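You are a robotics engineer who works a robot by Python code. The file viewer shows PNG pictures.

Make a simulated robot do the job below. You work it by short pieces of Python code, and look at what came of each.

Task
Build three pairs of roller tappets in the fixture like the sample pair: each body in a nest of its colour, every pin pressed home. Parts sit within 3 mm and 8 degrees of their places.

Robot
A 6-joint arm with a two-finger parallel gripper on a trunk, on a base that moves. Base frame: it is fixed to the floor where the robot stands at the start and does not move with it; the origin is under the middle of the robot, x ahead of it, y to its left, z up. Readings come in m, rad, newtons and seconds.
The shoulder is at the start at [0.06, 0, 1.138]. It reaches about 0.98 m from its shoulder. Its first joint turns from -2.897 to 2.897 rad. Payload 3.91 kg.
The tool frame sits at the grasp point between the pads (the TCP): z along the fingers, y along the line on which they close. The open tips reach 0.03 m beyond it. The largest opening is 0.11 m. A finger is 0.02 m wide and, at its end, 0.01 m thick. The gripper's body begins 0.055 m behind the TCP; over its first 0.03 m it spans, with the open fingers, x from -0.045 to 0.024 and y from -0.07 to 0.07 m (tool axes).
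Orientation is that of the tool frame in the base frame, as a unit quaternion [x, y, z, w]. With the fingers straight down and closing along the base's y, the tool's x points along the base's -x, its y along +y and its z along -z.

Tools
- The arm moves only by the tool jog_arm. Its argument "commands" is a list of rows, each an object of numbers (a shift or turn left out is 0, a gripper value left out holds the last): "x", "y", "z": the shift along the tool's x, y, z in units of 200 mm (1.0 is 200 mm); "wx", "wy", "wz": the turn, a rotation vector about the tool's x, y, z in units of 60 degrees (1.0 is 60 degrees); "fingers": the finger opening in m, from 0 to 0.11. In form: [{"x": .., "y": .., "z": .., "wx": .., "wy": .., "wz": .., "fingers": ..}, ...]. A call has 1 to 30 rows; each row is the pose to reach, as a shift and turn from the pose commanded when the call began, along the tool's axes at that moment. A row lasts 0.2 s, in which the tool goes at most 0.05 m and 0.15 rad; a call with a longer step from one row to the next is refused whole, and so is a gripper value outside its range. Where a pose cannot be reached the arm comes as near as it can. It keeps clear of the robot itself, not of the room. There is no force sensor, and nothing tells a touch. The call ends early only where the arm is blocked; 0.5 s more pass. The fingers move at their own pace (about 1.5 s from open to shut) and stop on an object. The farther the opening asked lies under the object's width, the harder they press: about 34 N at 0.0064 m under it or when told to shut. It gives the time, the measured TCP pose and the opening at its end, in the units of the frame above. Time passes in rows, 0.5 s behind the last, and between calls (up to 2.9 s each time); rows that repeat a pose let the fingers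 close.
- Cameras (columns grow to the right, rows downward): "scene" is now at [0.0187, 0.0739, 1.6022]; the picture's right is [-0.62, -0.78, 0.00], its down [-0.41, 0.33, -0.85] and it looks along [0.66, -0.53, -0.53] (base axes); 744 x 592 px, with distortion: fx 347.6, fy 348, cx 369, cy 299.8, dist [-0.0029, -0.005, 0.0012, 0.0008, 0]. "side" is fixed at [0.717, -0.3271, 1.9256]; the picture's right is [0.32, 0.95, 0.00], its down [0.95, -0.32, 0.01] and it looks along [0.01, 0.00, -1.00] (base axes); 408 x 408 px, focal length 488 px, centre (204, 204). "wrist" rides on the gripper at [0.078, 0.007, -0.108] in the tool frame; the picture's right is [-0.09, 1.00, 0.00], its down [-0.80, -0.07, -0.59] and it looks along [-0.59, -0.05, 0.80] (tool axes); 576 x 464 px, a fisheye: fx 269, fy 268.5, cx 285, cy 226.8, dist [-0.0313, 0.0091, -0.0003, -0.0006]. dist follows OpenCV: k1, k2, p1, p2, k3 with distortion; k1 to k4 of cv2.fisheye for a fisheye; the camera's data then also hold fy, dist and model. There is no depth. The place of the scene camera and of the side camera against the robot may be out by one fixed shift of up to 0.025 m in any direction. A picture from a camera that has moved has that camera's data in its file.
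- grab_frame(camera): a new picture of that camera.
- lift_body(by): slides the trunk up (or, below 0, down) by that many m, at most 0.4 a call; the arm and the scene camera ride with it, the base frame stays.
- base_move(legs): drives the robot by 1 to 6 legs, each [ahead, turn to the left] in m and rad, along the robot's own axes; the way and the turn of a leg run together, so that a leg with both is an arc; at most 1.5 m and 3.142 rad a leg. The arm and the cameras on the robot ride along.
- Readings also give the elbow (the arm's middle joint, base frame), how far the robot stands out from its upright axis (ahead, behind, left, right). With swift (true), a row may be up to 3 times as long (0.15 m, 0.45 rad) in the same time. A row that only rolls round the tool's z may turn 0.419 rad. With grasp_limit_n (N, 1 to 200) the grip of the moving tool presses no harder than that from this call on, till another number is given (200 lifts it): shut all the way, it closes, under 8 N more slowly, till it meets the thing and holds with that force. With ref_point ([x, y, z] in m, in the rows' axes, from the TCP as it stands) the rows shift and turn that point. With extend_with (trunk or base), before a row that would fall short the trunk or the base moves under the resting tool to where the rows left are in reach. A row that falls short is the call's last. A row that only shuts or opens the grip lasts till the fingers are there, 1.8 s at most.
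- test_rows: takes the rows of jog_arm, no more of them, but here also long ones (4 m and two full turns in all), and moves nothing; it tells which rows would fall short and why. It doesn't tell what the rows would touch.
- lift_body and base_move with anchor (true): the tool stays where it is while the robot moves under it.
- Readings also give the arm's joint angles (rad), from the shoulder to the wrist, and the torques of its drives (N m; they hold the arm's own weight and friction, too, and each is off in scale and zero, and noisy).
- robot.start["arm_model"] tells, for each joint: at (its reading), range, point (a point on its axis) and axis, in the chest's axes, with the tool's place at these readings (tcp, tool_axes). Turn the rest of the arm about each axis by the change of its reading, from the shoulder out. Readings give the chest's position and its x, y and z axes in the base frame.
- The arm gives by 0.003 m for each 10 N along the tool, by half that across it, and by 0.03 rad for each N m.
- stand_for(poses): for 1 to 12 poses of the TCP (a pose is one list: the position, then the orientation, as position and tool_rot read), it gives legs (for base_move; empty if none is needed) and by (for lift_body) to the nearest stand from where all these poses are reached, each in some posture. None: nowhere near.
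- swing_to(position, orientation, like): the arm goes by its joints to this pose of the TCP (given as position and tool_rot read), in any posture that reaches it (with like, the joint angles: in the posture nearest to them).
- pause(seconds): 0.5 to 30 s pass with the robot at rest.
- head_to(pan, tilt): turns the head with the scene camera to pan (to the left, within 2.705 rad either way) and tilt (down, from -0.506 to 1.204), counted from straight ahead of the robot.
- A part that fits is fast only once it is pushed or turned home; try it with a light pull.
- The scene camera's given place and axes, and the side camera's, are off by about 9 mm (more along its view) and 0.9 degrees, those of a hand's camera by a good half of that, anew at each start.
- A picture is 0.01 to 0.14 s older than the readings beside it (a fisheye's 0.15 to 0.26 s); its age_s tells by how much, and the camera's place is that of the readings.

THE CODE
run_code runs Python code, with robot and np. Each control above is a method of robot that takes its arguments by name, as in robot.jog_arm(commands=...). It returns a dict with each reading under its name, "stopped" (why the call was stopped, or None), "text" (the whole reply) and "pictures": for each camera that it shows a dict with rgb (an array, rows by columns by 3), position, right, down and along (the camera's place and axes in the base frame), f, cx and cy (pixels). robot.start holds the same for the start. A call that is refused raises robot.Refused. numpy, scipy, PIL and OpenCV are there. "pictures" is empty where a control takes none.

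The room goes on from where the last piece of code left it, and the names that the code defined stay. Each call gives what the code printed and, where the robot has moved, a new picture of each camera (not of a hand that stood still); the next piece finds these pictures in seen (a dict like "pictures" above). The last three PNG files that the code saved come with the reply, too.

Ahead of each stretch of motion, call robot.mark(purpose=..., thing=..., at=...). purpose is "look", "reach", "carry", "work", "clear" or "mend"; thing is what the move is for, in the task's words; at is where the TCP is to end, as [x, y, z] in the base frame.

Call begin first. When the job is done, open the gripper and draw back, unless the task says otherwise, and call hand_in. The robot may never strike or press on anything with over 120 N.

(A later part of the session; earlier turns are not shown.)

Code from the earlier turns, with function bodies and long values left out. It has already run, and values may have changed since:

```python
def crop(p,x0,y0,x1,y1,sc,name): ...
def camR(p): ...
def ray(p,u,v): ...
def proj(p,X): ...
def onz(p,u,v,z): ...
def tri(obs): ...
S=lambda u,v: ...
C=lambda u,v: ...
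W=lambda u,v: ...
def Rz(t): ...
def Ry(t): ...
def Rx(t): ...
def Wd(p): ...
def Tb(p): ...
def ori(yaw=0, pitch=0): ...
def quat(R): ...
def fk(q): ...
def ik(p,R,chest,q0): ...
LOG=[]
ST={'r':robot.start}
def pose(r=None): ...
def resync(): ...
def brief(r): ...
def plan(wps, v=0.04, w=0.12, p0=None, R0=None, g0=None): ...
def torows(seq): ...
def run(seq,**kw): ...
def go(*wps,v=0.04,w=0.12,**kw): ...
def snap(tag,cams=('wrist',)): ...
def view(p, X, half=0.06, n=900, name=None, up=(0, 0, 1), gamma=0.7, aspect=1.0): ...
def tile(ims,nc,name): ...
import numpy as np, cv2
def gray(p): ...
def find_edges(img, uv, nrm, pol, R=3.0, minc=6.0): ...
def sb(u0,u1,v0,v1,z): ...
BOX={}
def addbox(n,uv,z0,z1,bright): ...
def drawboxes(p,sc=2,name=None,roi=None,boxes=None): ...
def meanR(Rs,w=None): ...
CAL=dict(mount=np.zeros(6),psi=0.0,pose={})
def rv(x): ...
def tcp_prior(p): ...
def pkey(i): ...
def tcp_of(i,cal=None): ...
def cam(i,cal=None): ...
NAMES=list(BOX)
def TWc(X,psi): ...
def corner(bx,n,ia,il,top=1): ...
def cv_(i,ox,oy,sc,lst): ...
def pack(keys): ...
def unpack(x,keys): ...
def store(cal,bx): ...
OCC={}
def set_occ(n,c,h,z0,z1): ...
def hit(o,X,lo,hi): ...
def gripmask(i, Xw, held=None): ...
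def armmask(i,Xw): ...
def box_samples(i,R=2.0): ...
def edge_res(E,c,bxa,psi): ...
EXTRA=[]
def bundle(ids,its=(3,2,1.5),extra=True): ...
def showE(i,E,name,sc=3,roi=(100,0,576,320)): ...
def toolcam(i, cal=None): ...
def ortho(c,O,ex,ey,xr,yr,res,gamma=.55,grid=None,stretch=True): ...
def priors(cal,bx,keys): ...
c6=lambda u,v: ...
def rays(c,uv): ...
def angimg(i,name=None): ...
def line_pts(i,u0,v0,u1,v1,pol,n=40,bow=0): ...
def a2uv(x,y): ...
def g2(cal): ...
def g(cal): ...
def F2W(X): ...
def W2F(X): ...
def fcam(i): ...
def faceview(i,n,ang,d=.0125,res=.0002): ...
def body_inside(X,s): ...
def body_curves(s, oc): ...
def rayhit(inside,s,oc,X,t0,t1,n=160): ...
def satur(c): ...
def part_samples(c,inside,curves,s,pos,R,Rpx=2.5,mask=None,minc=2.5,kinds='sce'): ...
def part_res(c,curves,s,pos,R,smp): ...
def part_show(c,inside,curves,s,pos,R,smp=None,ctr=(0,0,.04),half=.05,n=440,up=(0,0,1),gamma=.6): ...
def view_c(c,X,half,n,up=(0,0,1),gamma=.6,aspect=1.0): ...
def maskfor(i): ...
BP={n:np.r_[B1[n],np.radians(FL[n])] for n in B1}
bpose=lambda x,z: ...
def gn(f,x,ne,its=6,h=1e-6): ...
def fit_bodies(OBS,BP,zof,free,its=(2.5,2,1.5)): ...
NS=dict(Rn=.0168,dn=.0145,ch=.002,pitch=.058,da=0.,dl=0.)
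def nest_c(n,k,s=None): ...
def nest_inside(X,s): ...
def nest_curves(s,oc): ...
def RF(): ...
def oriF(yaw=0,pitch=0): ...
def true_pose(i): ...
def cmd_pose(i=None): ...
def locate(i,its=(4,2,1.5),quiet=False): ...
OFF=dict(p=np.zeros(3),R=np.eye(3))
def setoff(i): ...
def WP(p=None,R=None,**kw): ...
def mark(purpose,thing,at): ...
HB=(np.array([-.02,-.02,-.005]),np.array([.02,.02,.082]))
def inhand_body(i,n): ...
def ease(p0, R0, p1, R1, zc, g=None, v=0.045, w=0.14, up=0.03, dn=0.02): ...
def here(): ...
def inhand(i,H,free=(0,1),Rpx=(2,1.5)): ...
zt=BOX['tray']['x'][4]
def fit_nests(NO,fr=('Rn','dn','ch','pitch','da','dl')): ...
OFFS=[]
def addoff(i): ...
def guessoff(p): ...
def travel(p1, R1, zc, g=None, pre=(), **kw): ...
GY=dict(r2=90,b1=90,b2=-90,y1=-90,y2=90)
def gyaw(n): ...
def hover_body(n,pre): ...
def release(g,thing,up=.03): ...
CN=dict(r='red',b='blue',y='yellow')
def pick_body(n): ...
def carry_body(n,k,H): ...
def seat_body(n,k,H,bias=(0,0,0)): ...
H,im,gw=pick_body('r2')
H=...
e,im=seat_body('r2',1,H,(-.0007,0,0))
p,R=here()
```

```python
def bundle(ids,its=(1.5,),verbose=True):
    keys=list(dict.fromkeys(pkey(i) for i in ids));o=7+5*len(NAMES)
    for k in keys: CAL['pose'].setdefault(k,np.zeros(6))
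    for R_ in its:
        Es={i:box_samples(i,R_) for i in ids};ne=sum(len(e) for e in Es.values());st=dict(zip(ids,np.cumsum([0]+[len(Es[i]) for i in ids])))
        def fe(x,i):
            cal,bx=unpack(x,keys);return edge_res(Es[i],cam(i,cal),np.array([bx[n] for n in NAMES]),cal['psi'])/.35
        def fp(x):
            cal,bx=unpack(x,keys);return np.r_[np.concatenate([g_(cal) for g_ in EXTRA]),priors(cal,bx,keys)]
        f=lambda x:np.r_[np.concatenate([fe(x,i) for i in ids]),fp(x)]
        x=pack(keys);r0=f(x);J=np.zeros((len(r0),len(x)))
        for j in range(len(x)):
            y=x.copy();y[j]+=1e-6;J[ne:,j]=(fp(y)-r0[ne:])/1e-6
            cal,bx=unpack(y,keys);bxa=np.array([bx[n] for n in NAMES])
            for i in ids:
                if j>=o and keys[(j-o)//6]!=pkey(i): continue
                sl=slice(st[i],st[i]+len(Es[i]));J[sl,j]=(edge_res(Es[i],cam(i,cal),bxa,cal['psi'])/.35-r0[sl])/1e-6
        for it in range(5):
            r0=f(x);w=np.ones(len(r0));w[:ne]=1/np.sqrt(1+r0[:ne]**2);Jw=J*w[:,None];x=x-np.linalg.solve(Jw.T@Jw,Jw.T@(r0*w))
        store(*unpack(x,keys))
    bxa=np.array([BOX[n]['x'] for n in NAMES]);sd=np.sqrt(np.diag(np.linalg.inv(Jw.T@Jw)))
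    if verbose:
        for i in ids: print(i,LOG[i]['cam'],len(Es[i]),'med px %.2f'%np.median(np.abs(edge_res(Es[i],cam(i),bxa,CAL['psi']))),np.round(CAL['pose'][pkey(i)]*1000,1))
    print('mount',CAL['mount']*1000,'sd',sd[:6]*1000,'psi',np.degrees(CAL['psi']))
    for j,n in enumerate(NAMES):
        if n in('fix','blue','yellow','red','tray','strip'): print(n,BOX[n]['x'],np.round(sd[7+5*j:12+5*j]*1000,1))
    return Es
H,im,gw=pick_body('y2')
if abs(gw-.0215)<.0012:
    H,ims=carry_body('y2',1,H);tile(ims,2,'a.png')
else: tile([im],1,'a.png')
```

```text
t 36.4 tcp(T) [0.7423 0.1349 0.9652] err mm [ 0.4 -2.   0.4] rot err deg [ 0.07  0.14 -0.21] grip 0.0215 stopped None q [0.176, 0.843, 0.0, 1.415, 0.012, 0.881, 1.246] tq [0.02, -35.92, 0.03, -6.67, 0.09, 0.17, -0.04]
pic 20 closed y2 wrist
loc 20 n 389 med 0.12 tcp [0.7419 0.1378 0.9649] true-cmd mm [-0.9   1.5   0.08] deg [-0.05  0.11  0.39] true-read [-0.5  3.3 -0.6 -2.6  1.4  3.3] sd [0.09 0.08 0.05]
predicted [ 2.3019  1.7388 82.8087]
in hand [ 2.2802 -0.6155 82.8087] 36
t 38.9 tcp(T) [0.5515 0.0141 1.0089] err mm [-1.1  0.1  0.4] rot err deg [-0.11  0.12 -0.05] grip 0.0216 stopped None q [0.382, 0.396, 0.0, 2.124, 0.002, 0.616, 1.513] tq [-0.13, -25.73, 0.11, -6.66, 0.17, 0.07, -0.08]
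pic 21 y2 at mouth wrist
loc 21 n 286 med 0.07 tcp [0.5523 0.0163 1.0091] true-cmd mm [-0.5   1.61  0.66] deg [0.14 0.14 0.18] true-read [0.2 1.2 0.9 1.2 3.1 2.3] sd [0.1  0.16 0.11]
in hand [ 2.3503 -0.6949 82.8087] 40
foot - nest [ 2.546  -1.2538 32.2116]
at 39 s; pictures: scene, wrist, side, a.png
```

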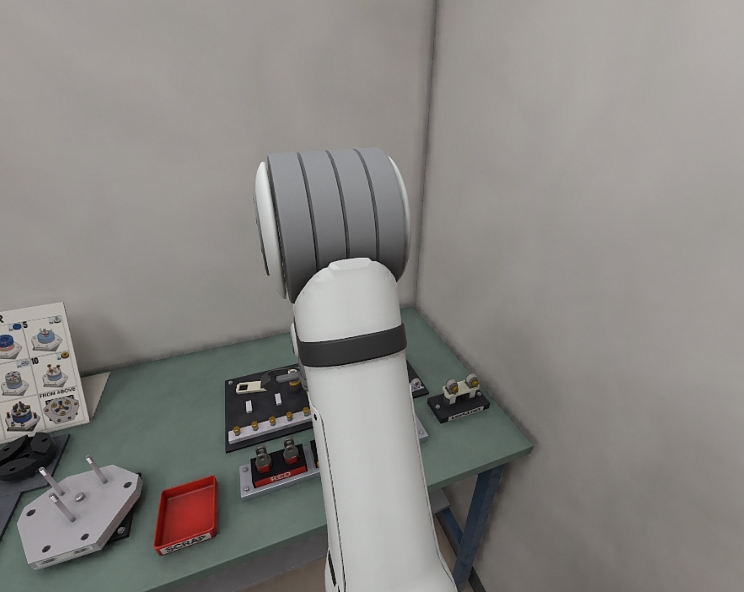

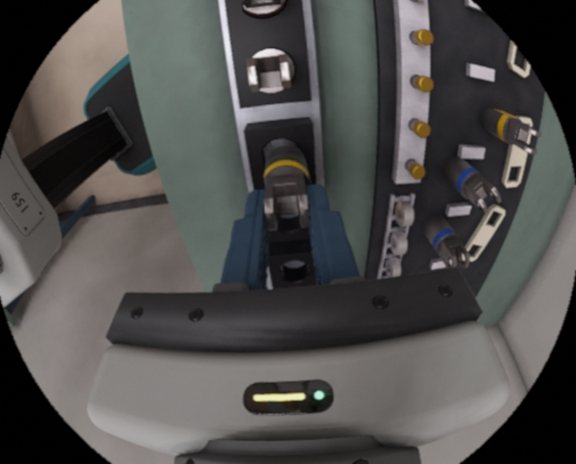

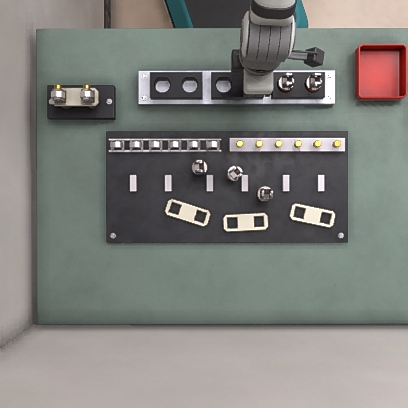

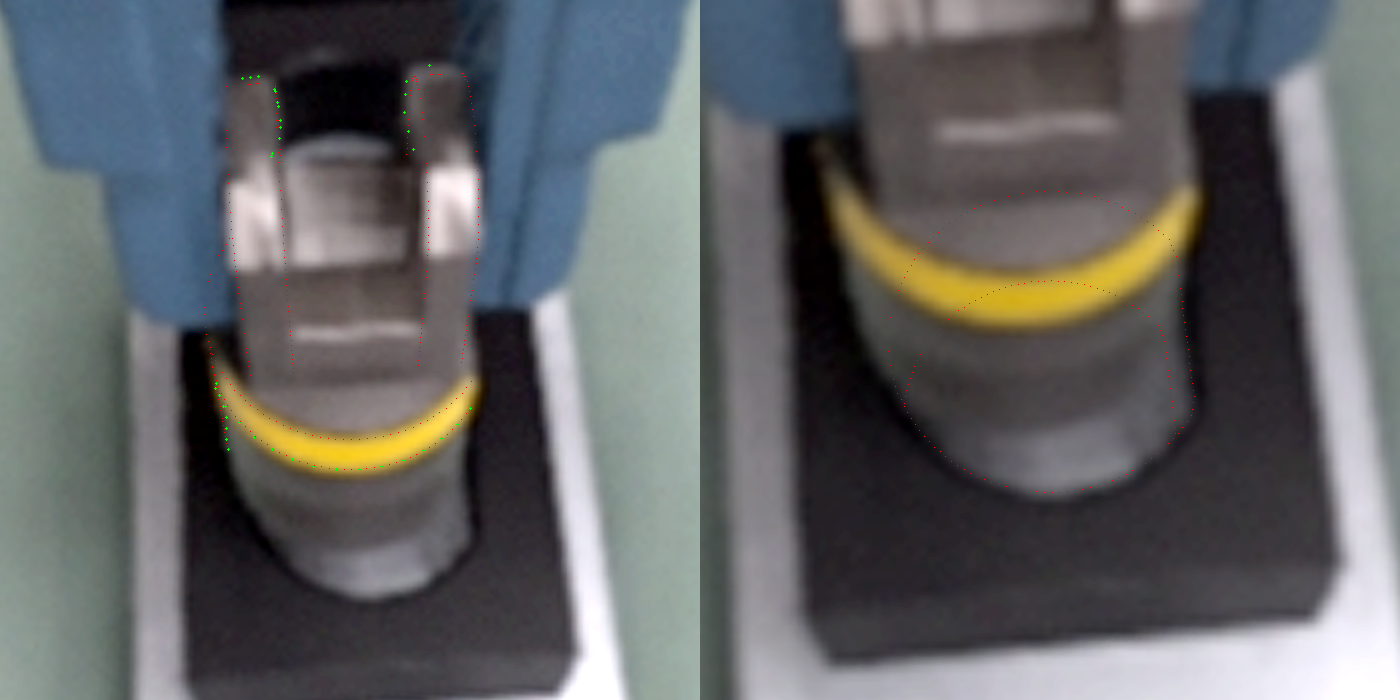

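```python
r=robot.pause(seconds=0.6);ST['r']=r;brief(r)
p=snap('y2 at mouth 2');i=len(LOG)-1;p['held']=HB;pp,RR=locate(i);print(p['age_s'])
print('foot - nest',(pp+RR@H[0]-nest_c('yellow',1))*1000)
BA=[1,2,3,4,6,7,8,11,12,13,15,16,17,19,20,22]
Es=bundle(BA,(2,1.5));zt=BOX['tray']['x'][4]
```

```text
t 39.5 tcp(T) [0.5517 0.0142 1.0093] err mm [-0.9  0.2  0.8] rot err deg [-0.11  0.12 -0.05] grip 0.0217 stopped None q [0.382, 0.396, 0.0, 2.122, 0.002, 0.618, 1.511] tq [-0.19, -24.98, 0.01, -6.56, 0.18, -0.02, -0.05]
pic 22 y2 at mouth 2 wrist
loc 22 n 291 med 0.07 tcp [0.5519 0.0163 1.0079] true-cmd mm [-0.91  1.57 -0.56] deg [0.13 0.15 0.25] true-read [-0.4  1.3 -0.8  1.   3.3  3.3] sd [0.1  0.15 0.1 ]
0.211
foot - nest [ 2.1318 -1.3106 30.9938]
1 wrist 99 med px 0.11 [ 1.  -0.1 -0.5  0.2 -0.2 -0.3]
2 side 447 med px 0.09 [  2.5   6.  -12.7  -5.1  -2.3   0.5]
3 wrist 206 med px 0.09 [-0.1  1.1  1.   0.9 -1.5  4.5]
4 scene 200 med px 0.05 [ 17.2 -24.7 -32.4   6.  -10.3   5.3]
6 wrist 353 med px 0.09 [ -0.9  -0.7  -0.8   1.6   4.1 -10.1]
7 scene 154 med px 0.04 [ 18.1 -23.1 -34.4   4.5 -11.    5. ]
8 wrist 255 med px 0.09 [-0.2 -0.8  0.2  0.8  0.4  1.4]
11 wrist 273 med px 0.09 [-0.3 -1.2 -0.1  0.5 -1.6 -0.6]
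12 wrist 316 med px 0.07 [ 0.5 -0.2  1.6  0.4 -1.4  1.9]
13 wrist 325 med px 0.07 [-0.  -0.6 -0.8  5.   4.7  3.1]
15 wrist 140 med px 0.08 [-0.1  1.   1.3  0.7  1.5  0.4]
16 wrist 154 med px 0.08 [-0.1 -0.   0.  -2.1  0.5  0.3]
17 wrist 240 med px 0.07 [-0.5  0.5 -0.3  0.4  0.1  1.1]
19 wrist 374 med px 0.10 [ 1.   0.6 -0.9 -2.6 -0.4  3.9]
20 wrist 390 med px 0.11 [-0.2  0.6 -0.1 -2.2 -1.7  1.5]
22 wrist 295 med px 0.05 [-0.2  0.  -0.6  1.3 -0.4  1.5]
mount [  2.1038  -2.1319   4.1594 -12.8735   2.1245  10.0193] sd [0.3306 0.2348 0.5529 0.6551 0.9798 1.0233] psi 0.11447734745723609
fix [ 0.5155  0.585  -0.213   0.1954  0.8948] [0.3 0.3 0.3 0.4 0.6]
blue [ 0.5248  0.576  -0.187  -0.0802  0.9195] [0.3 0.3 0.3 0.3 0.6]
yellow [ 0.5248  0.5759 -0.0623  0.0445  0.9195] [0.3 0.3 0.3 0.3 0.6]
red [0.5247 0.576  0.0624 0.1693 0.9195] [0.3 0.3 0.3 0.4 0.6]
tray [ 0.64    0.8759 -0.2842  0.2257  0.8838] [0.3 0.3 0.3 0.4 0.6]
strip [ 0.6561  0.6842 -0.0237  0.2157  0.8967] [0.3 0.3 0.4 0.4 0.7]
at 39 s; pictures: scene, wrist, side
```

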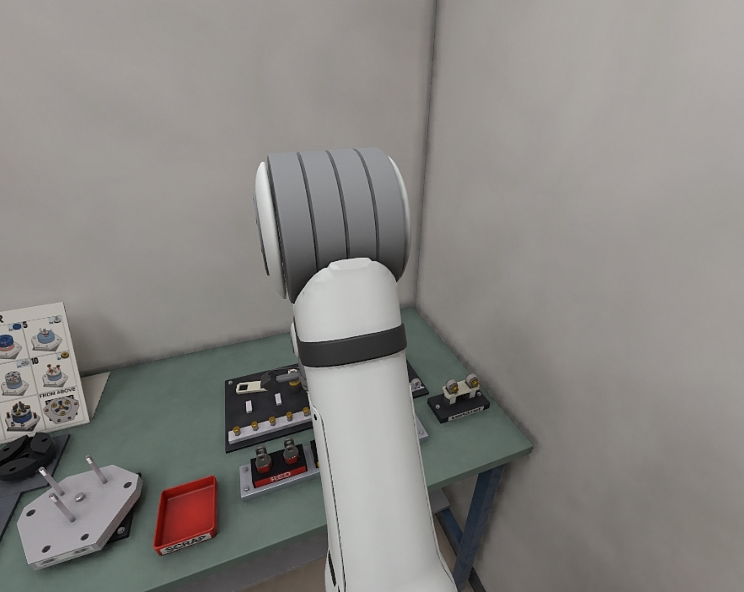

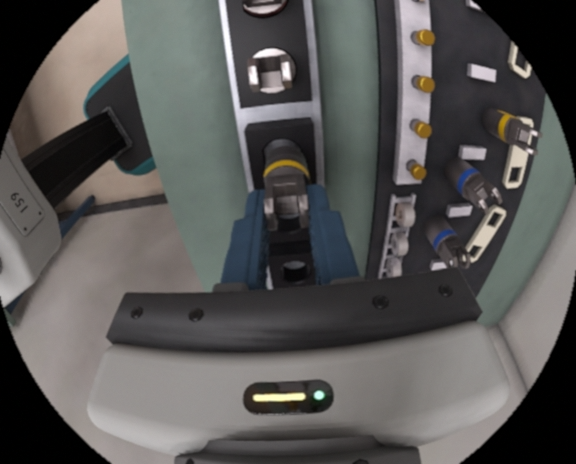

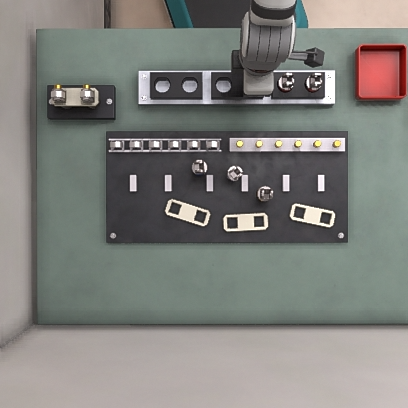

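```python
for j in (14,18,21): locate(j,quiet=True)
fit_nests([(12,'red',1),(13,'red',1),(14,'red',1)]+[(i,'blue',k) for i in(3,6,8) for k in(-1,1)]+[(2,n,k) for n in('blue','yellow','red') for k in(-1,1)])
OBS=[(6,'r1'),(8,'r1'),(12,'y2'),(17,'y2'),(19,'y2'),(12,'y1'),(22,'y1'),(12,'b2'),(22,'b2'),(22,'b1'),(15,'b1'),(15,'r2'),(8,'r2')]+[(2,n) for n in BP]
ims=fit_bodies(OBS,BP,zt,['Rb','Hs','Hb','hp','ti','Re','Hp'],its=(2.5,2,1.5));tile(ims[:12],4,'b.png')
OFFS.clear()
for j in(3,6,8,11,12,13,15,16,17,19,20,22): addoff(j)
H=(np.array([H[0][0],H[0][1],true_pose(20)[0][2]-zt]),H[1]);H,im=inhand(22,H);setoff(22)
pp,RR=true_pose(22);print('foot - nest',(pp+RR@H[0]-nest_c('yellow',1))*1000)
def seat_body(n,k,H,bias=(0,0,0)):
    nest=nest_c(CN[n[0]],k);Rn=Rz(np.pi)@H[1].T;seat=nest-Rn@H[0]+np.array(bias);mark('carry',CN[n[0]]+' body',seat)
    r=go(WP(seat+[0,0,.027],Rn),WP(seat+[0,0,.018],v=.005),WP(seat+[0,0,.002],v=.008),WP(seat+[0,0,-.001],n=2))
    p=snap(n+' seated');i=len(LOG)-1;p['held']=HB;pp,RR=locate(i);setoff(i)
    H3,im=inhand(i,H);e=(pp+RR@H3[0]-nest)*1000;print('foot - nest',e);set_occ(n,nest,(.017,.017),.894,.971);return e,im
e,im=seat_body('y2',1,H,(-.0004,0,0));tile([im],1,'a.png')
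```

```text
{'Rn': np.float64(15.83), 'dn': np.float64(13.29), 'ch': np.float64(1.2), 'pitch': np.float64(55.73), 'da': np.float64(-0.05), 'dl': np.float64(-0.2)}
{'Rb': np.float64(15.4), 'Hs': np.float64(40.6), 'Hb': np.float64(32.1), 'df': 13.5, 'hp': np.float64(10.8), 'ti': np.float64(6.4), 'Re': np.float64(9.8), 'Hp': np.float64(65.7), 'Rh': 5.5, 'Hv': 56.0}
r1 [ 0.7215 -0.2099] -36.9 [0.0518 0.0581 0.3068]
y2 [0.7429 0.14  ] 205.6 [0.0568 0.0482 0.3823]
y1 [0.7727 0.0469] 84.3 [0.1185 0.0689 0.5859]
b2 [ 0.7314 -0.014 ] 39.5 [0.1077 0.0866 0.8605]
b1 [ 0.7198 -0.0861] 5.9 [0.0545 0.0808 0.5085]
r2 [ 0.8148 -0.2211] -76.8 [0.091  0.0452 0.3765]
in hand [ 3.2893 -0.4232 81.5786] 39
foot - nest [ 2.1279 -0.7043 31.7716]
t 41.2 tcp(T) [0.5502 0.015  0.9763] err mm [-0.5  0.2  0.6] rot err deg [-0.14  0.14 -0.13] grip 0.0217 stopped None q [0.38, 0.461, 0.0, 2.142, -0.005, 0.536, 1.52] tq [1.04, -25.19, 0.09, -5.66, -0.14, -0.1, -0.01]
pic 23 y2 seated wrist
loc 23 n 264 med 0.08 tcp [0.5503 0.0155 0.9761] true-cmd mm [-0.36  0.47  0.4 ] deg [-0.02 -0.22  0.21] true-read [ 0.4 -0.2 -0.  -1.9  0.3  1.5] sd [0.07 0.13 0.09]
in hand [ 3.2534 -0.4735 81.5786] 38
foot - nest [-0.2377 -0.3441 -0.2646]
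at 41 s; pictures: scene, wrist, side, b.png, a.png
```

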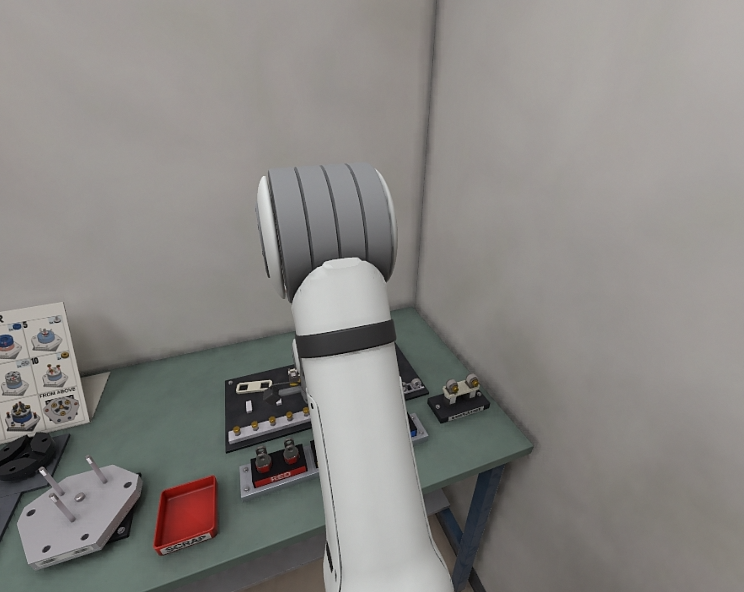

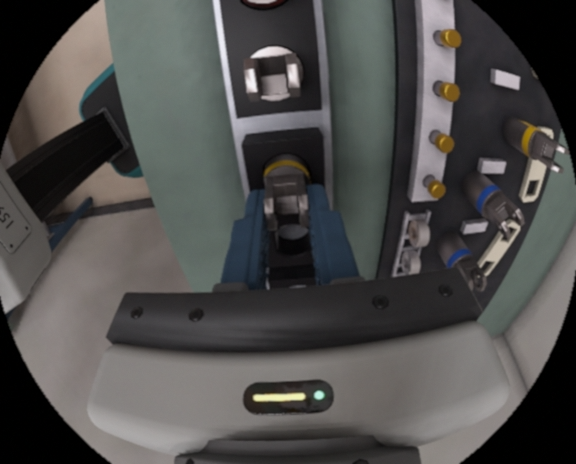

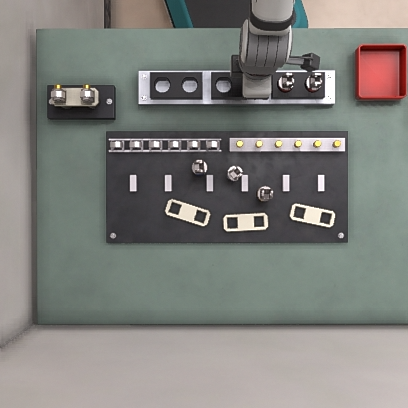

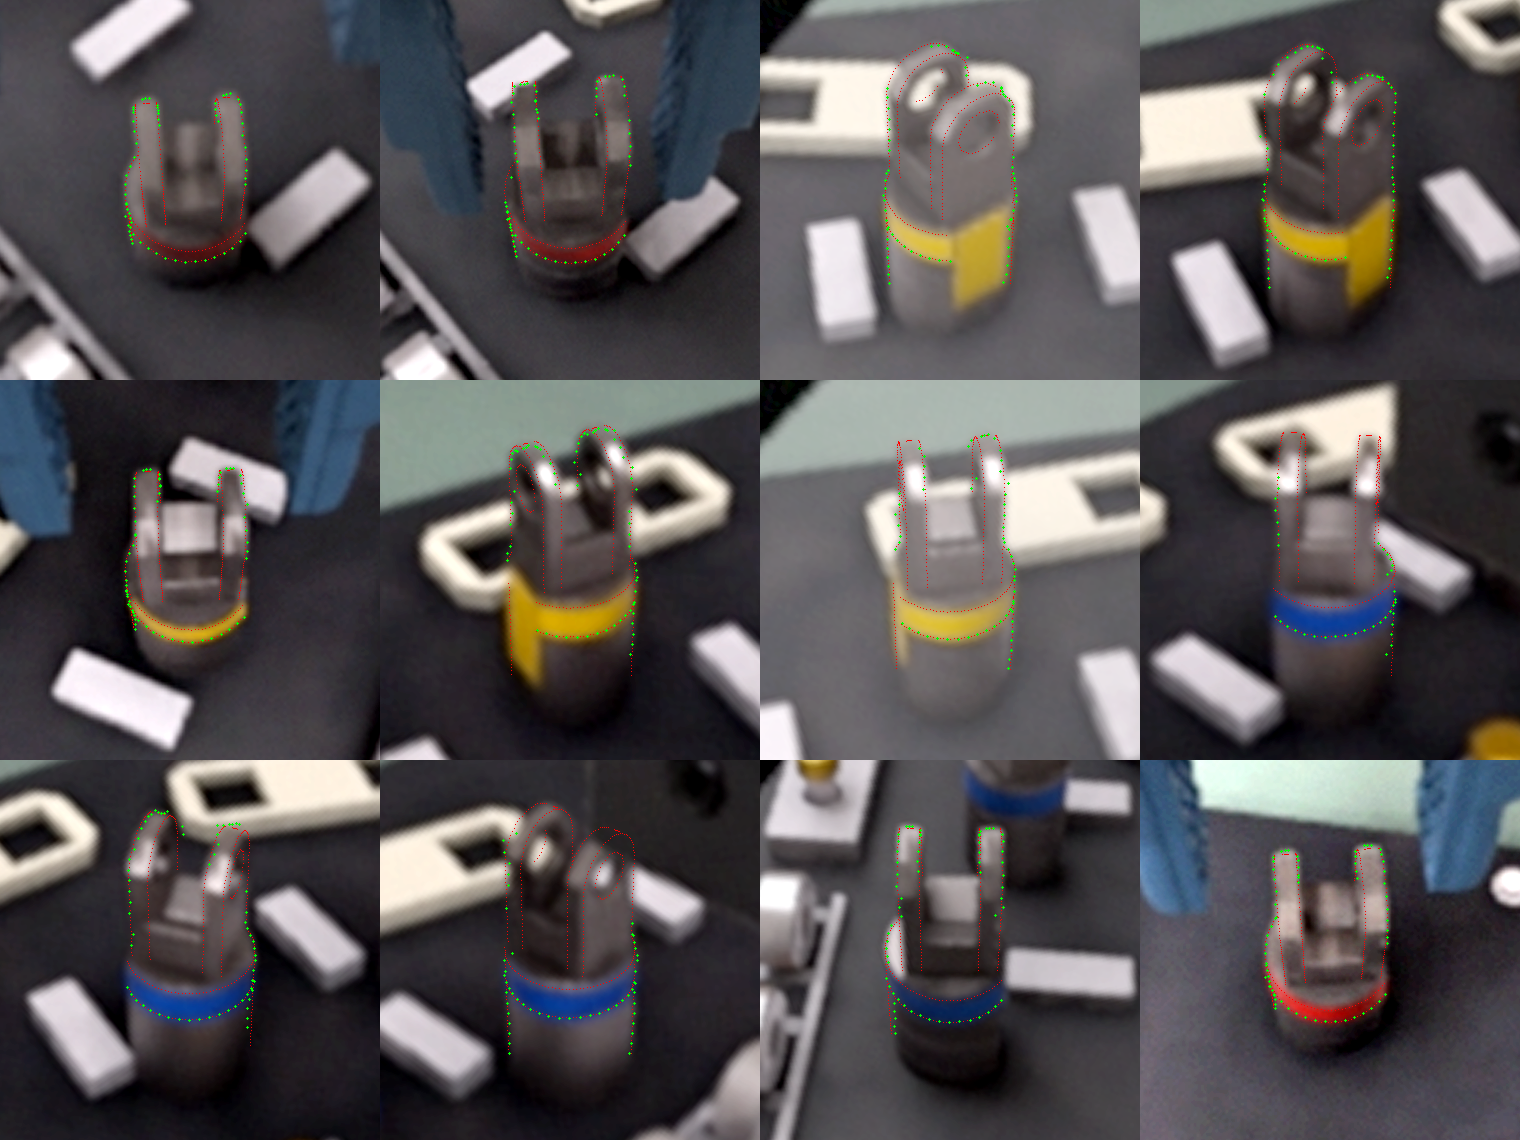

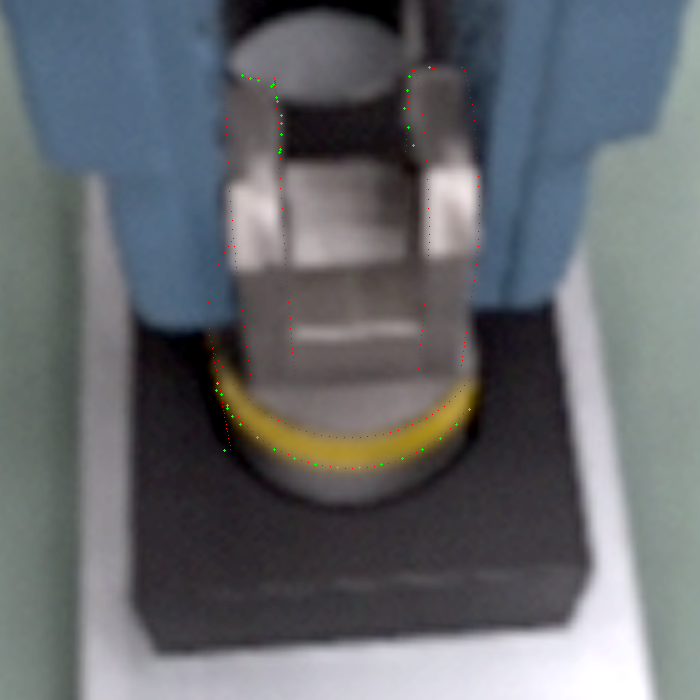

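```python
def travel(p1,R1,zc,g=None,settle=True,**kw):
    o=guessoff(np.array(p1));pc,Rc=cmd_pose();OFF['p'],OFF['R']=o;p1=np.array(p1,float)
    wps=ease(pc+OFF['p'],OFF['R']@Rc,p1+[0,0,.0008],R1,zc,g,**kw)+[WP(p1,R1)]
    return go(*wps)
def hover_body(n):
    tgt=np.r_[BP[n][:2],zt+.080];mark('reach',CN[n[0]]+' body',tgt)
    travel(tgt+[0,0,.035],oriF(gyaw(n)),1.025)
    snap('hover '+n);i=len(LOG)-1;locate(i,(6,3,1.5));addoff(i);setoff(i)
    return fit_bodies([(i,n)],BP,zt,[])[0]
def fetch(n,k):
    b0=BP[n].copy();im0=hover_body(n)
    if np.linalg.norm(BP[n][:2]-b0[:2])>.003: tile([im0],1,'a.png');print('moved?');return None
    H,im,gw=pick_body(n)
    if abs(gw-.0215)>.0012: tile([im],1,'a.png');print('grip?');return None
    H,ims=carry_body(n,k,H);tile(ims,2,'a.png');return H
release(.04,'yellow body')
H=fetch('y1',-1)
```

```text
t 43.0 tcp(T) [0.5491 0.0164 1.0068] err mm [-1.6  1.6  1.1] rot err deg [-0.24  0.08 -0.13] grip 0.0395 stopped None q [0.377, 0.398, 0.0, 2.128, -0.005, 0.613, 1.524] tq [-0.49, -21.98, 0.12, -6.1, 0.1, 0.04, 0.01]
t 46.2 tcp(T) [0.7705 0.0456 0.9998] err mm [-1.9 -1.   0.2] rot err deg [-0.05 -0.02  0.07] grip 0.0395 stopped None q [0.318, 0.845, 0.0, 1.304, 0.005, 0.993, 0.108] tq [-0.4, -37.62, 0.11, -7.25, 0.14, -0.11, 0.01]
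pic 24 hover y1 wrist
loc 24 n 295 med 0.17 tcp [0.7701 0.0453 0.9998] true-cmd mm [-2.41 -1.03  0.21] deg [ 0.17 -0.44  0.01] true-read [-1.2  0.5 -0.1 -1.4 -6.5  1.9] sd [0.12 0.1  0.06]
{'Rb': np.float64(15.4), 'Hs': np.float64(40.6), 'Hb': np.float64(32.1), 'df': 13.5, 'hp': np.float64(10.8), 'ti': np.float64(6.4), 'Re': np.float64(9.8), 'Hp': np.float64(65.7), 'Rh': 5.5, 'Hv': 56.0}
y1 [0.7724 0.0467] 87.2 [0.0858 0.0514 0.4767]
t 48.3 tcp(T) [0.7725 0.0482 0.9658] err mm [-2.3  0.2  2.2] rot err deg [-0.08  0.13  0.05] grip 0.0216 stopped None q [0.311, 0.902, 0.0, 1.293, -0.002, 0.956, 0.065] tq [-0.47, -37.29, 0.01, -7.14, 0.2, 0.05, -0.04]
pic 25 closed y1 wrist
loc 25 n 231 med 0.19 tcp [0.7723 0.0485 0.9649] true-cmd mm [-2.48  0.8   1.31] deg [-0.02  0.02 -0.14] true-read [-0.3  0.6 -0.8 -2.3 -1.4 -1.1] sd [0.11 0.07 0.05]
predicted [-0.8013 -1.5338 81.112 ]
in hand [-0.9984 -0.1911 81.112 ] 37
t 52.0 tcp(T) [ 0.5498 -0.0398  1.0083] err mm [-1.  -1.   1.4] rot err deg [-0.13 -0.16  0.02] grip 0.0216 stopped None q [0.503, 0.407, 0.0, 2.11, -0.002, 0.627, -1.745] tq [0.26, -25.17, 0.02, -6.26, 0.14, -0.07, -0.02]
pic 26 y1 at mouth wrist
loc 26 n 324 med 0.11 tcp [ 0.5483 -0.039   1.0088] true-cmd mm [-2.46 -0.46  1.92] deg [0.29 0.21 0.13] true-read [-1.2 -0.4  1.1  2.9  1.1  2.3] sd [0.06 0.11 0.09]
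in hand [-0.9287 -0.0791 81.112 ] 34
foot - nest [-2.3012 -1.0197 32.9175]
at 52 s; pictures: scene, wrist, side, a.png
```

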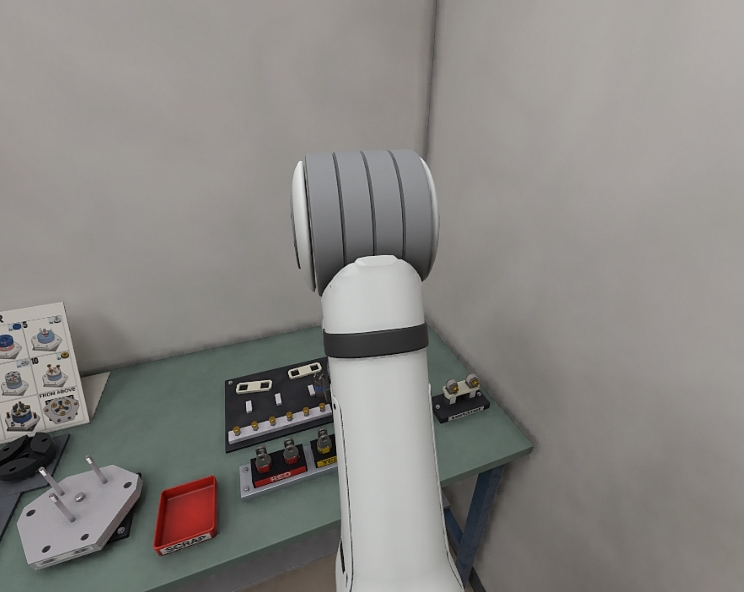

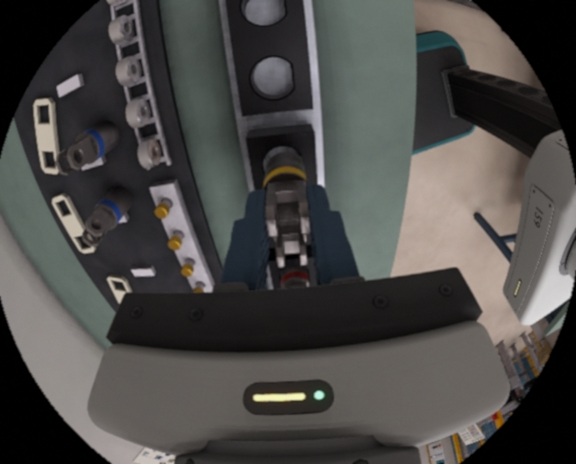

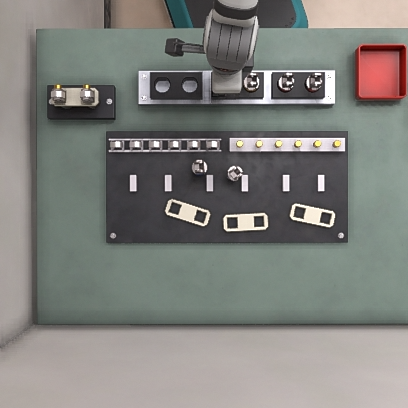

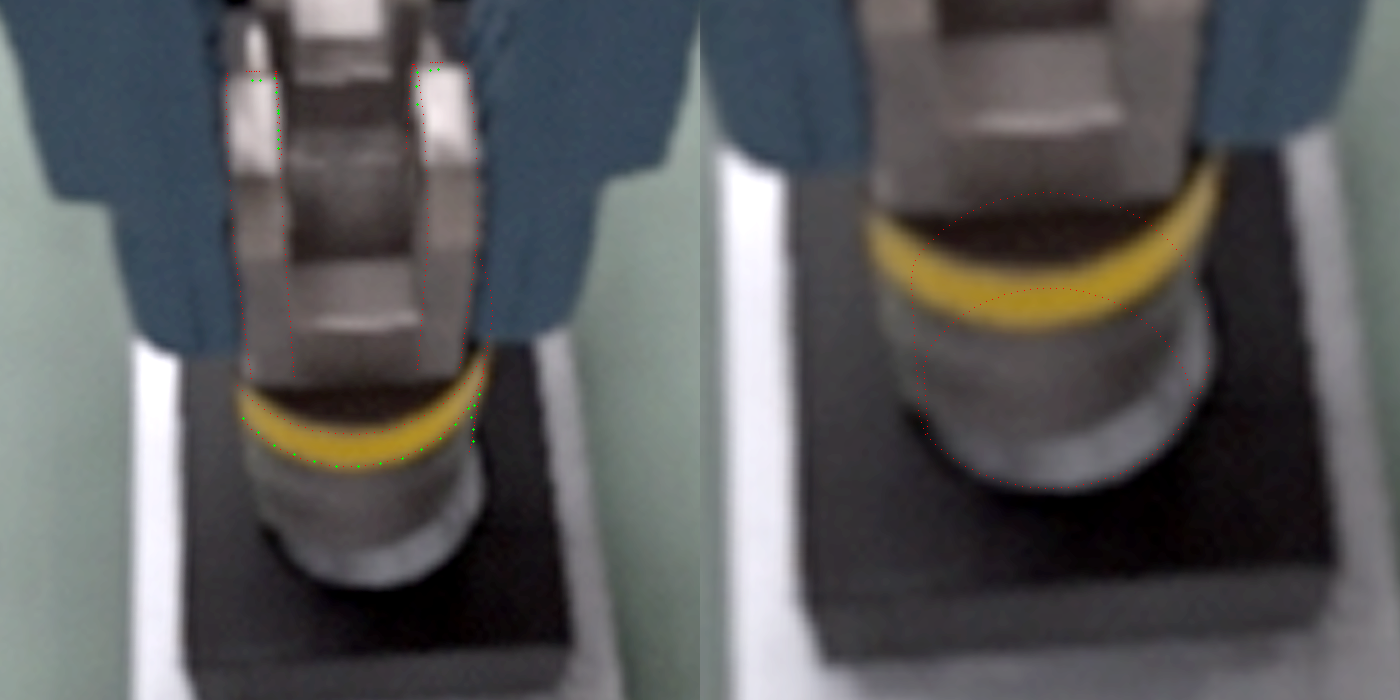

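```python
BA+=[24,25,26]
Es=bundle(BA,(2,1.5));zt=BOX['tray']['x'][4]
showE(26,Es[26],'a.png',3,(20,0,500,320))
c=fcam(26)
tile([part_show(c,nest_inside,nest_curves,NS,nest_c(n,k),np.eye(3),None,(0,0,.02),.03,500,(0,1,0)) for n,k in(('blue',-1),('blue',1),('yellow',-1))],3,'b.png')
H=(np.array([H[0][0],H[0][1],true_pose(25)[0][2]-zt]),H[1]);H,im=inhand(26,H);setoff(26)
pp,RR=true_pose(26);print('foot - nest',(pp+RR@H[0]-nest_c('yellow',-1))*1000)
```

```text
1 wrist 99 med px 0.11 [ 1.  -0.  -0.6  0.   0.1 -0.5]
2 side 448 med px 0.13 [  0.8   3.1 -13.5  -2.3  -3.9  -0.7]
3 wrist 206 med px 0.07 [-0.2  1.1  0.8  1.2 -2.6  3.6]
4 scene 200 med px 0.06 [ 17.1 -24.9 -32.5   6.4 -10.9   5. ]
6 wrist 353 med px 0.10 [ -0.4  -0.7  -0.9   1.2   5.5 -10.7]
7 scene 154 med px 0.05 [ 18.  -23.3 -34.3   5.  -11.5   4.8]
8 wrist 255 med px 0.08 [ 0.1 -0.8  0.2  0.   0.5  0.6]
11 wrist 274 med px 0.10 [-0.  -1.1 -0.2 -0.1 -1.7 -1.4]
12 wrist 308 med px 0.06 [ 0.7 -0.3  1.6  0.9 -2.1  1. ]
13 wrist 324 med px 0.07 [ 0.1 -0.7 -0.8  5.5  4.1  2.2]
15 wrist 140 med px 0.07 [-0.2  0.8  1.4  1.6  1.8  0.4]
16 wrist 154 med px 0.08 [-0.2 -0.1  0.2 -1.7  1.  -0.1]
17 wrist 240 med px 0.07 [-0.2  0.5 -0.3  0.5 -0.4  0. ]
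19 wrist 372 med px 0.10 [ 1.1  0.5 -1.1 -2.6 -0.6  3.1]
20 wrist 388 med px 0.10 [-0.2  0.5 -0.2 -2.1 -2.4  0.7]
22 wrist 294 med px 0.05 [-0.1 -0.1 -0.5  1.8 -1.2  0.4]
24 wrist 271 med px 0.07 [-0.4  0.2  0.2 -0.2 -2.3  1.7]
25 wrist 232 med px 0.07 [-0.1  0.4 -0.6 -0.4 -0.8 -0.4]
26 wrist 324 med px 0.07 [-1.  -0.1  1.   1.7 -0.1  1.5]
mount [  2.2963  -2.1371   4.1794 -13.1805   1.4099   9.6946] sd [0.2693 0.2096 0.5356 0.5924 0.8651 0.9395] psi 0.08830422190432574
fix [ 0.5158  0.5853 -0.2129  0.1955  0.8948] [0.3 0.2 0.3 0.3 0.6]
blue [ 0.5248  0.5762 -0.1869 -0.08    0.9192] [0.3 0.2 0.3 0.2 0.6]
yellow [ 0.5249  0.5762 -0.0623  0.0446  0.9192] [0.3 0.2 0.2 0.2 0.6]
red [0.5249 0.5763 0.0624 0.1693 0.9193] [0.3 0.2 0.3 0.3 0.6]
tray [ 0.6405  0.8752 -0.284   0.2257  0.8848] [0.2 0.3 0.3 0.3 0.6]
strip [ 0.6563  0.6845 -0.0238  0.2158  0.8967] [0.2 0.3 0.3 0.3 0.6]
in hand [-0.5926 -0.016  80.362 ] 31
foot - nest [-2.2651 -1.1709 33.5395]
at 52 s; pictures: a.png, b.png
```

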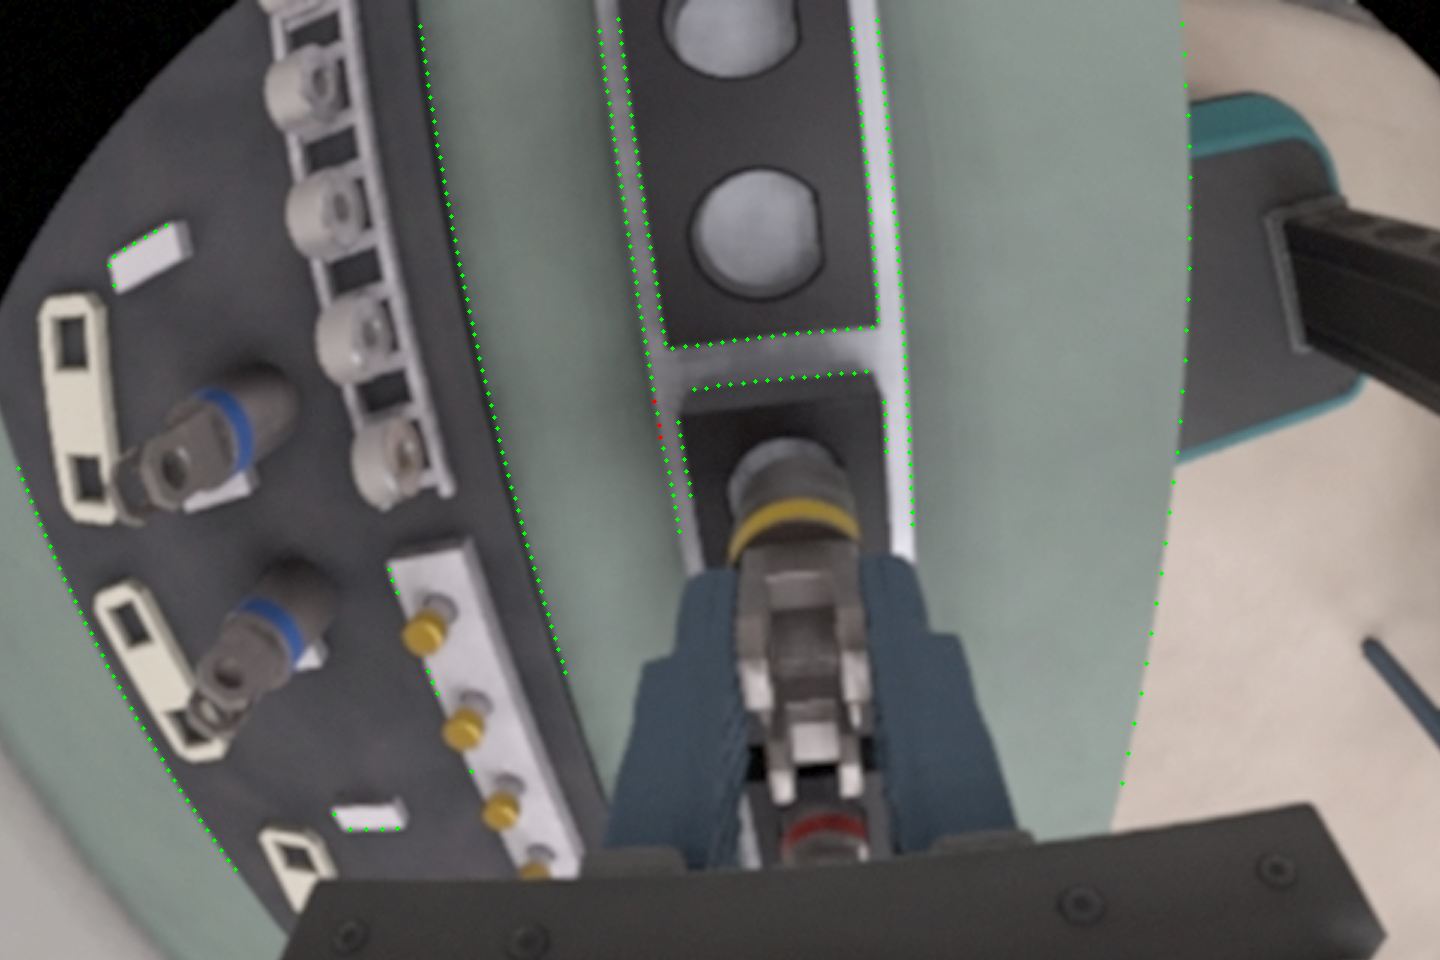

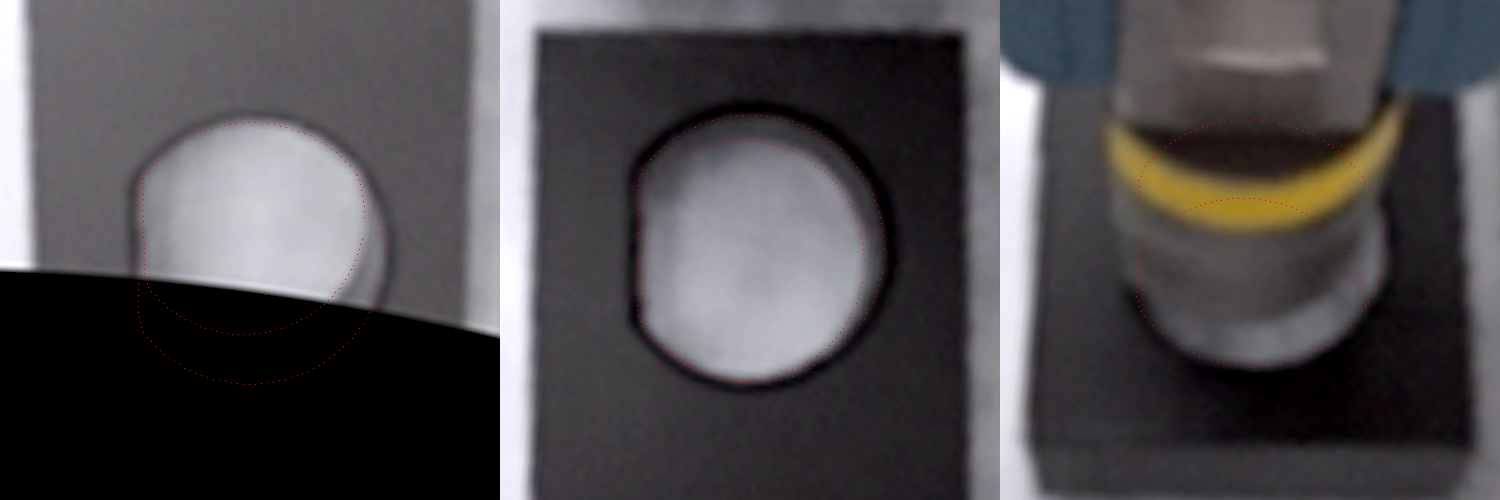

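```python
OBS=[(6,'r1'),(8,'r1'),(12,'y2'),(17,'y2'),(19,'y2'),(12,'y1'),(22,'y1'),(24,'y1'),(12,'b2'),(22,'b2'),(26,'b2'),(26,'b1'),(22,'b1'),(15,'b1'),(15,'r2'),(8,'r2')]+[(2,n) for n in BP]
ims=fit_bodies(OBS,BP,zt,['Rb','Hs','Hb','hp','ti','Re','Hp'],its=(2,1.5))
H,im=inhand(26,H)
e,im=seat_body('y1',-1,H,(-.0003,0,0))
if abs(e[2])<1.8:
    release(.04,'yellow body')
    H=fetch('b1',1)
else: tile([im],1,'a.png')
```

```text
{'Rb': np.float64(15.4), 'Hs': np.float64(39.9), 'Hb': np.float64(31.4), 'df': 13.5, 'hp': np.float64(10.8), 'ti': np.float64(6.4), 'Re': np.float64(9.8), 'Hp': np.float64(64.9), 'Rh': 5.5, 'Hv': 56.0}
r1 [ 0.7217 -0.2099] -36.7 [0.0495 0.0554 0.3213]
y2 [0.7429 0.1402] 205.2 [0.0557 0.0454 0.3671]
y1 [0.7728 0.0469] 86.2 [0.0744 0.0429 0.3976]
b2 [ 0.7316 -0.0139] 41.8 [0.0736 0.054  0.5587]
b1 [ 0.7196 -0.086 ] 6.6 [0.049  0.0494 0.3947]
r2 [ 0.8146 -0.2211] -76.5 [0.0871 0.0449 0.3793]
in hand [-0.8013 -0.0641 80.362 ] 34
t 53.5 tcp(T) [ 0.5506 -0.038   0.9751] err mm [-1.9 -0.3  2.8] rot err deg [0.18 0.12 0.15] grip 0.0216 stopped None q [0.499, 0.473, 0.0, 2.122, -0.007, 0.539, -1.737] tq [-0.31, -20.15, 0.15, -4.54, 0.05, -0.27, -0.02]
pic 27 y1 seated wrist
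loc 27 n 311 med 0.09 tcp [ 0.5502 -0.0383  0.975 ] true-cmd mm [-2.3  -0.74  2.64] deg [ 0.2  -0.14 -0.01] true-read [-0.8 -1.3 -0.3  4.6 -1.   2.1] sd [0.05 0.08 0.08]
in hand [-0.7767 -0.1794 80.362 ] 30
foot - nest [ 0.2319 -0.7125 -0.1917]
t 55.2 tcp(T) [ 0.5513 -0.0384  1.0026] err mm [-1.2 -0.7  0.3] rot err deg [0.18 0.12 0.15] grip 0.0394 stopped None q [0.499, 0.419, 0.0, 2.108, -0.007, 0.609, -1.735] tq [-0.19, -23.0, 0.03, -6.08, 0.14, 0.04, -0.05]
t 57.3 tcp(T) [ 0.7198 -0.0852  1.0029] err mm [-0.7  0.7  3.1] rot err deg [-0.18  0.02 -0.1 ] grip 0.0394 stopped None q [0.529, 0.756, 0.0, 1.471, 0.0, 0.918, -1.894] tq [-0.58, -34.79, 0.04, -7.53, 0.11, -0.15, 0.0]
pic 28 hover b1 wrist
loc 28 n 264 med 0.11 tcp [ 0.7199 -0.0862  1.0019] true-cmd mm [-0.47 -0.2   2.16] deg [-0.02  0.36  0.18] true-read [-0.8 -1.5 -0.8 -0.4  2.8  0.6] sd [0.14 0.11 0.05]
{'Rb': np.float64(15.4), 'Hs': np.float64(39.9), 'Hb': np.float64(31.4), 'df': 13.5, 'hp': np.float64(10.8), 'ti': np.float64(6.4), 'Re': np.float64(9.8), 'Hp': np.float64(64.9), 'Rh': 5.5, 'Hv': 56.0}
b1 [ 0.7197 -0.0863] 4.8 [0.0593 0.1076 0.5828]
t 59.3 tcp(T) [ 0.72   -0.0857  0.964 ] err mm [-0.3  0.4  1.4] rot err deg [-0.34  0.15  0.02] grip 0.0216 stopped None q [0.529, 0.808, 0.0, 1.494, -0.002, 0.838, -1.855] tq [-0.13, -35.56, 0.11, -7.36, 0.13, -0.17, -0.04]
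pic 29 closed b1 wrist
loc 29 n 234 med 0.09 tcp [ 0.7197 -0.0865  0.9629] true-cmd mm [-0.45 -0.35  0.26] deg [-0.21  0.37  0.11] true-read [-0.7 -0.5 -1.  -0.1  1.5  1.6] sd [0.11 0.09 0.04]
predicted [-0.3984 -0.0268 78.1045]
in hand [-0.1623 -0.2108 78.1045] 28
t 62.0 tcp(T) [ 0.6586 -0.0902  1.0598] err mm [106.   15.4  57.5] rot err deg [ -0.37  -0.68 110.31] grip 0.0216 stopped None q [0.555, 0.548, 0.0, 1.676, -0.017, 0.915, -3.004] tq [0.01, -31.42, 0.13, -8.26, 0.18, 0.09, 0.01]
pic 30 b1 at mouth wrist
loc 30 n 362 med 0.12 tcp [ 0.6585 -0.0899  1.0594] true-cmd mm [106.02  15.55  57.08] deg [  -0.31   -1.09 -110.2 ] true-read [ 0.3  0.3  0.1 -2.7 -1.6  1.9] sd [0.15 0.16 0.09]
in hand [-0.3653 -0.3811 78.1045] 31
foot - nest [107.9635  14.968   86.4474]
at 62 s; pictures: scene, wrist, side, a.png
```

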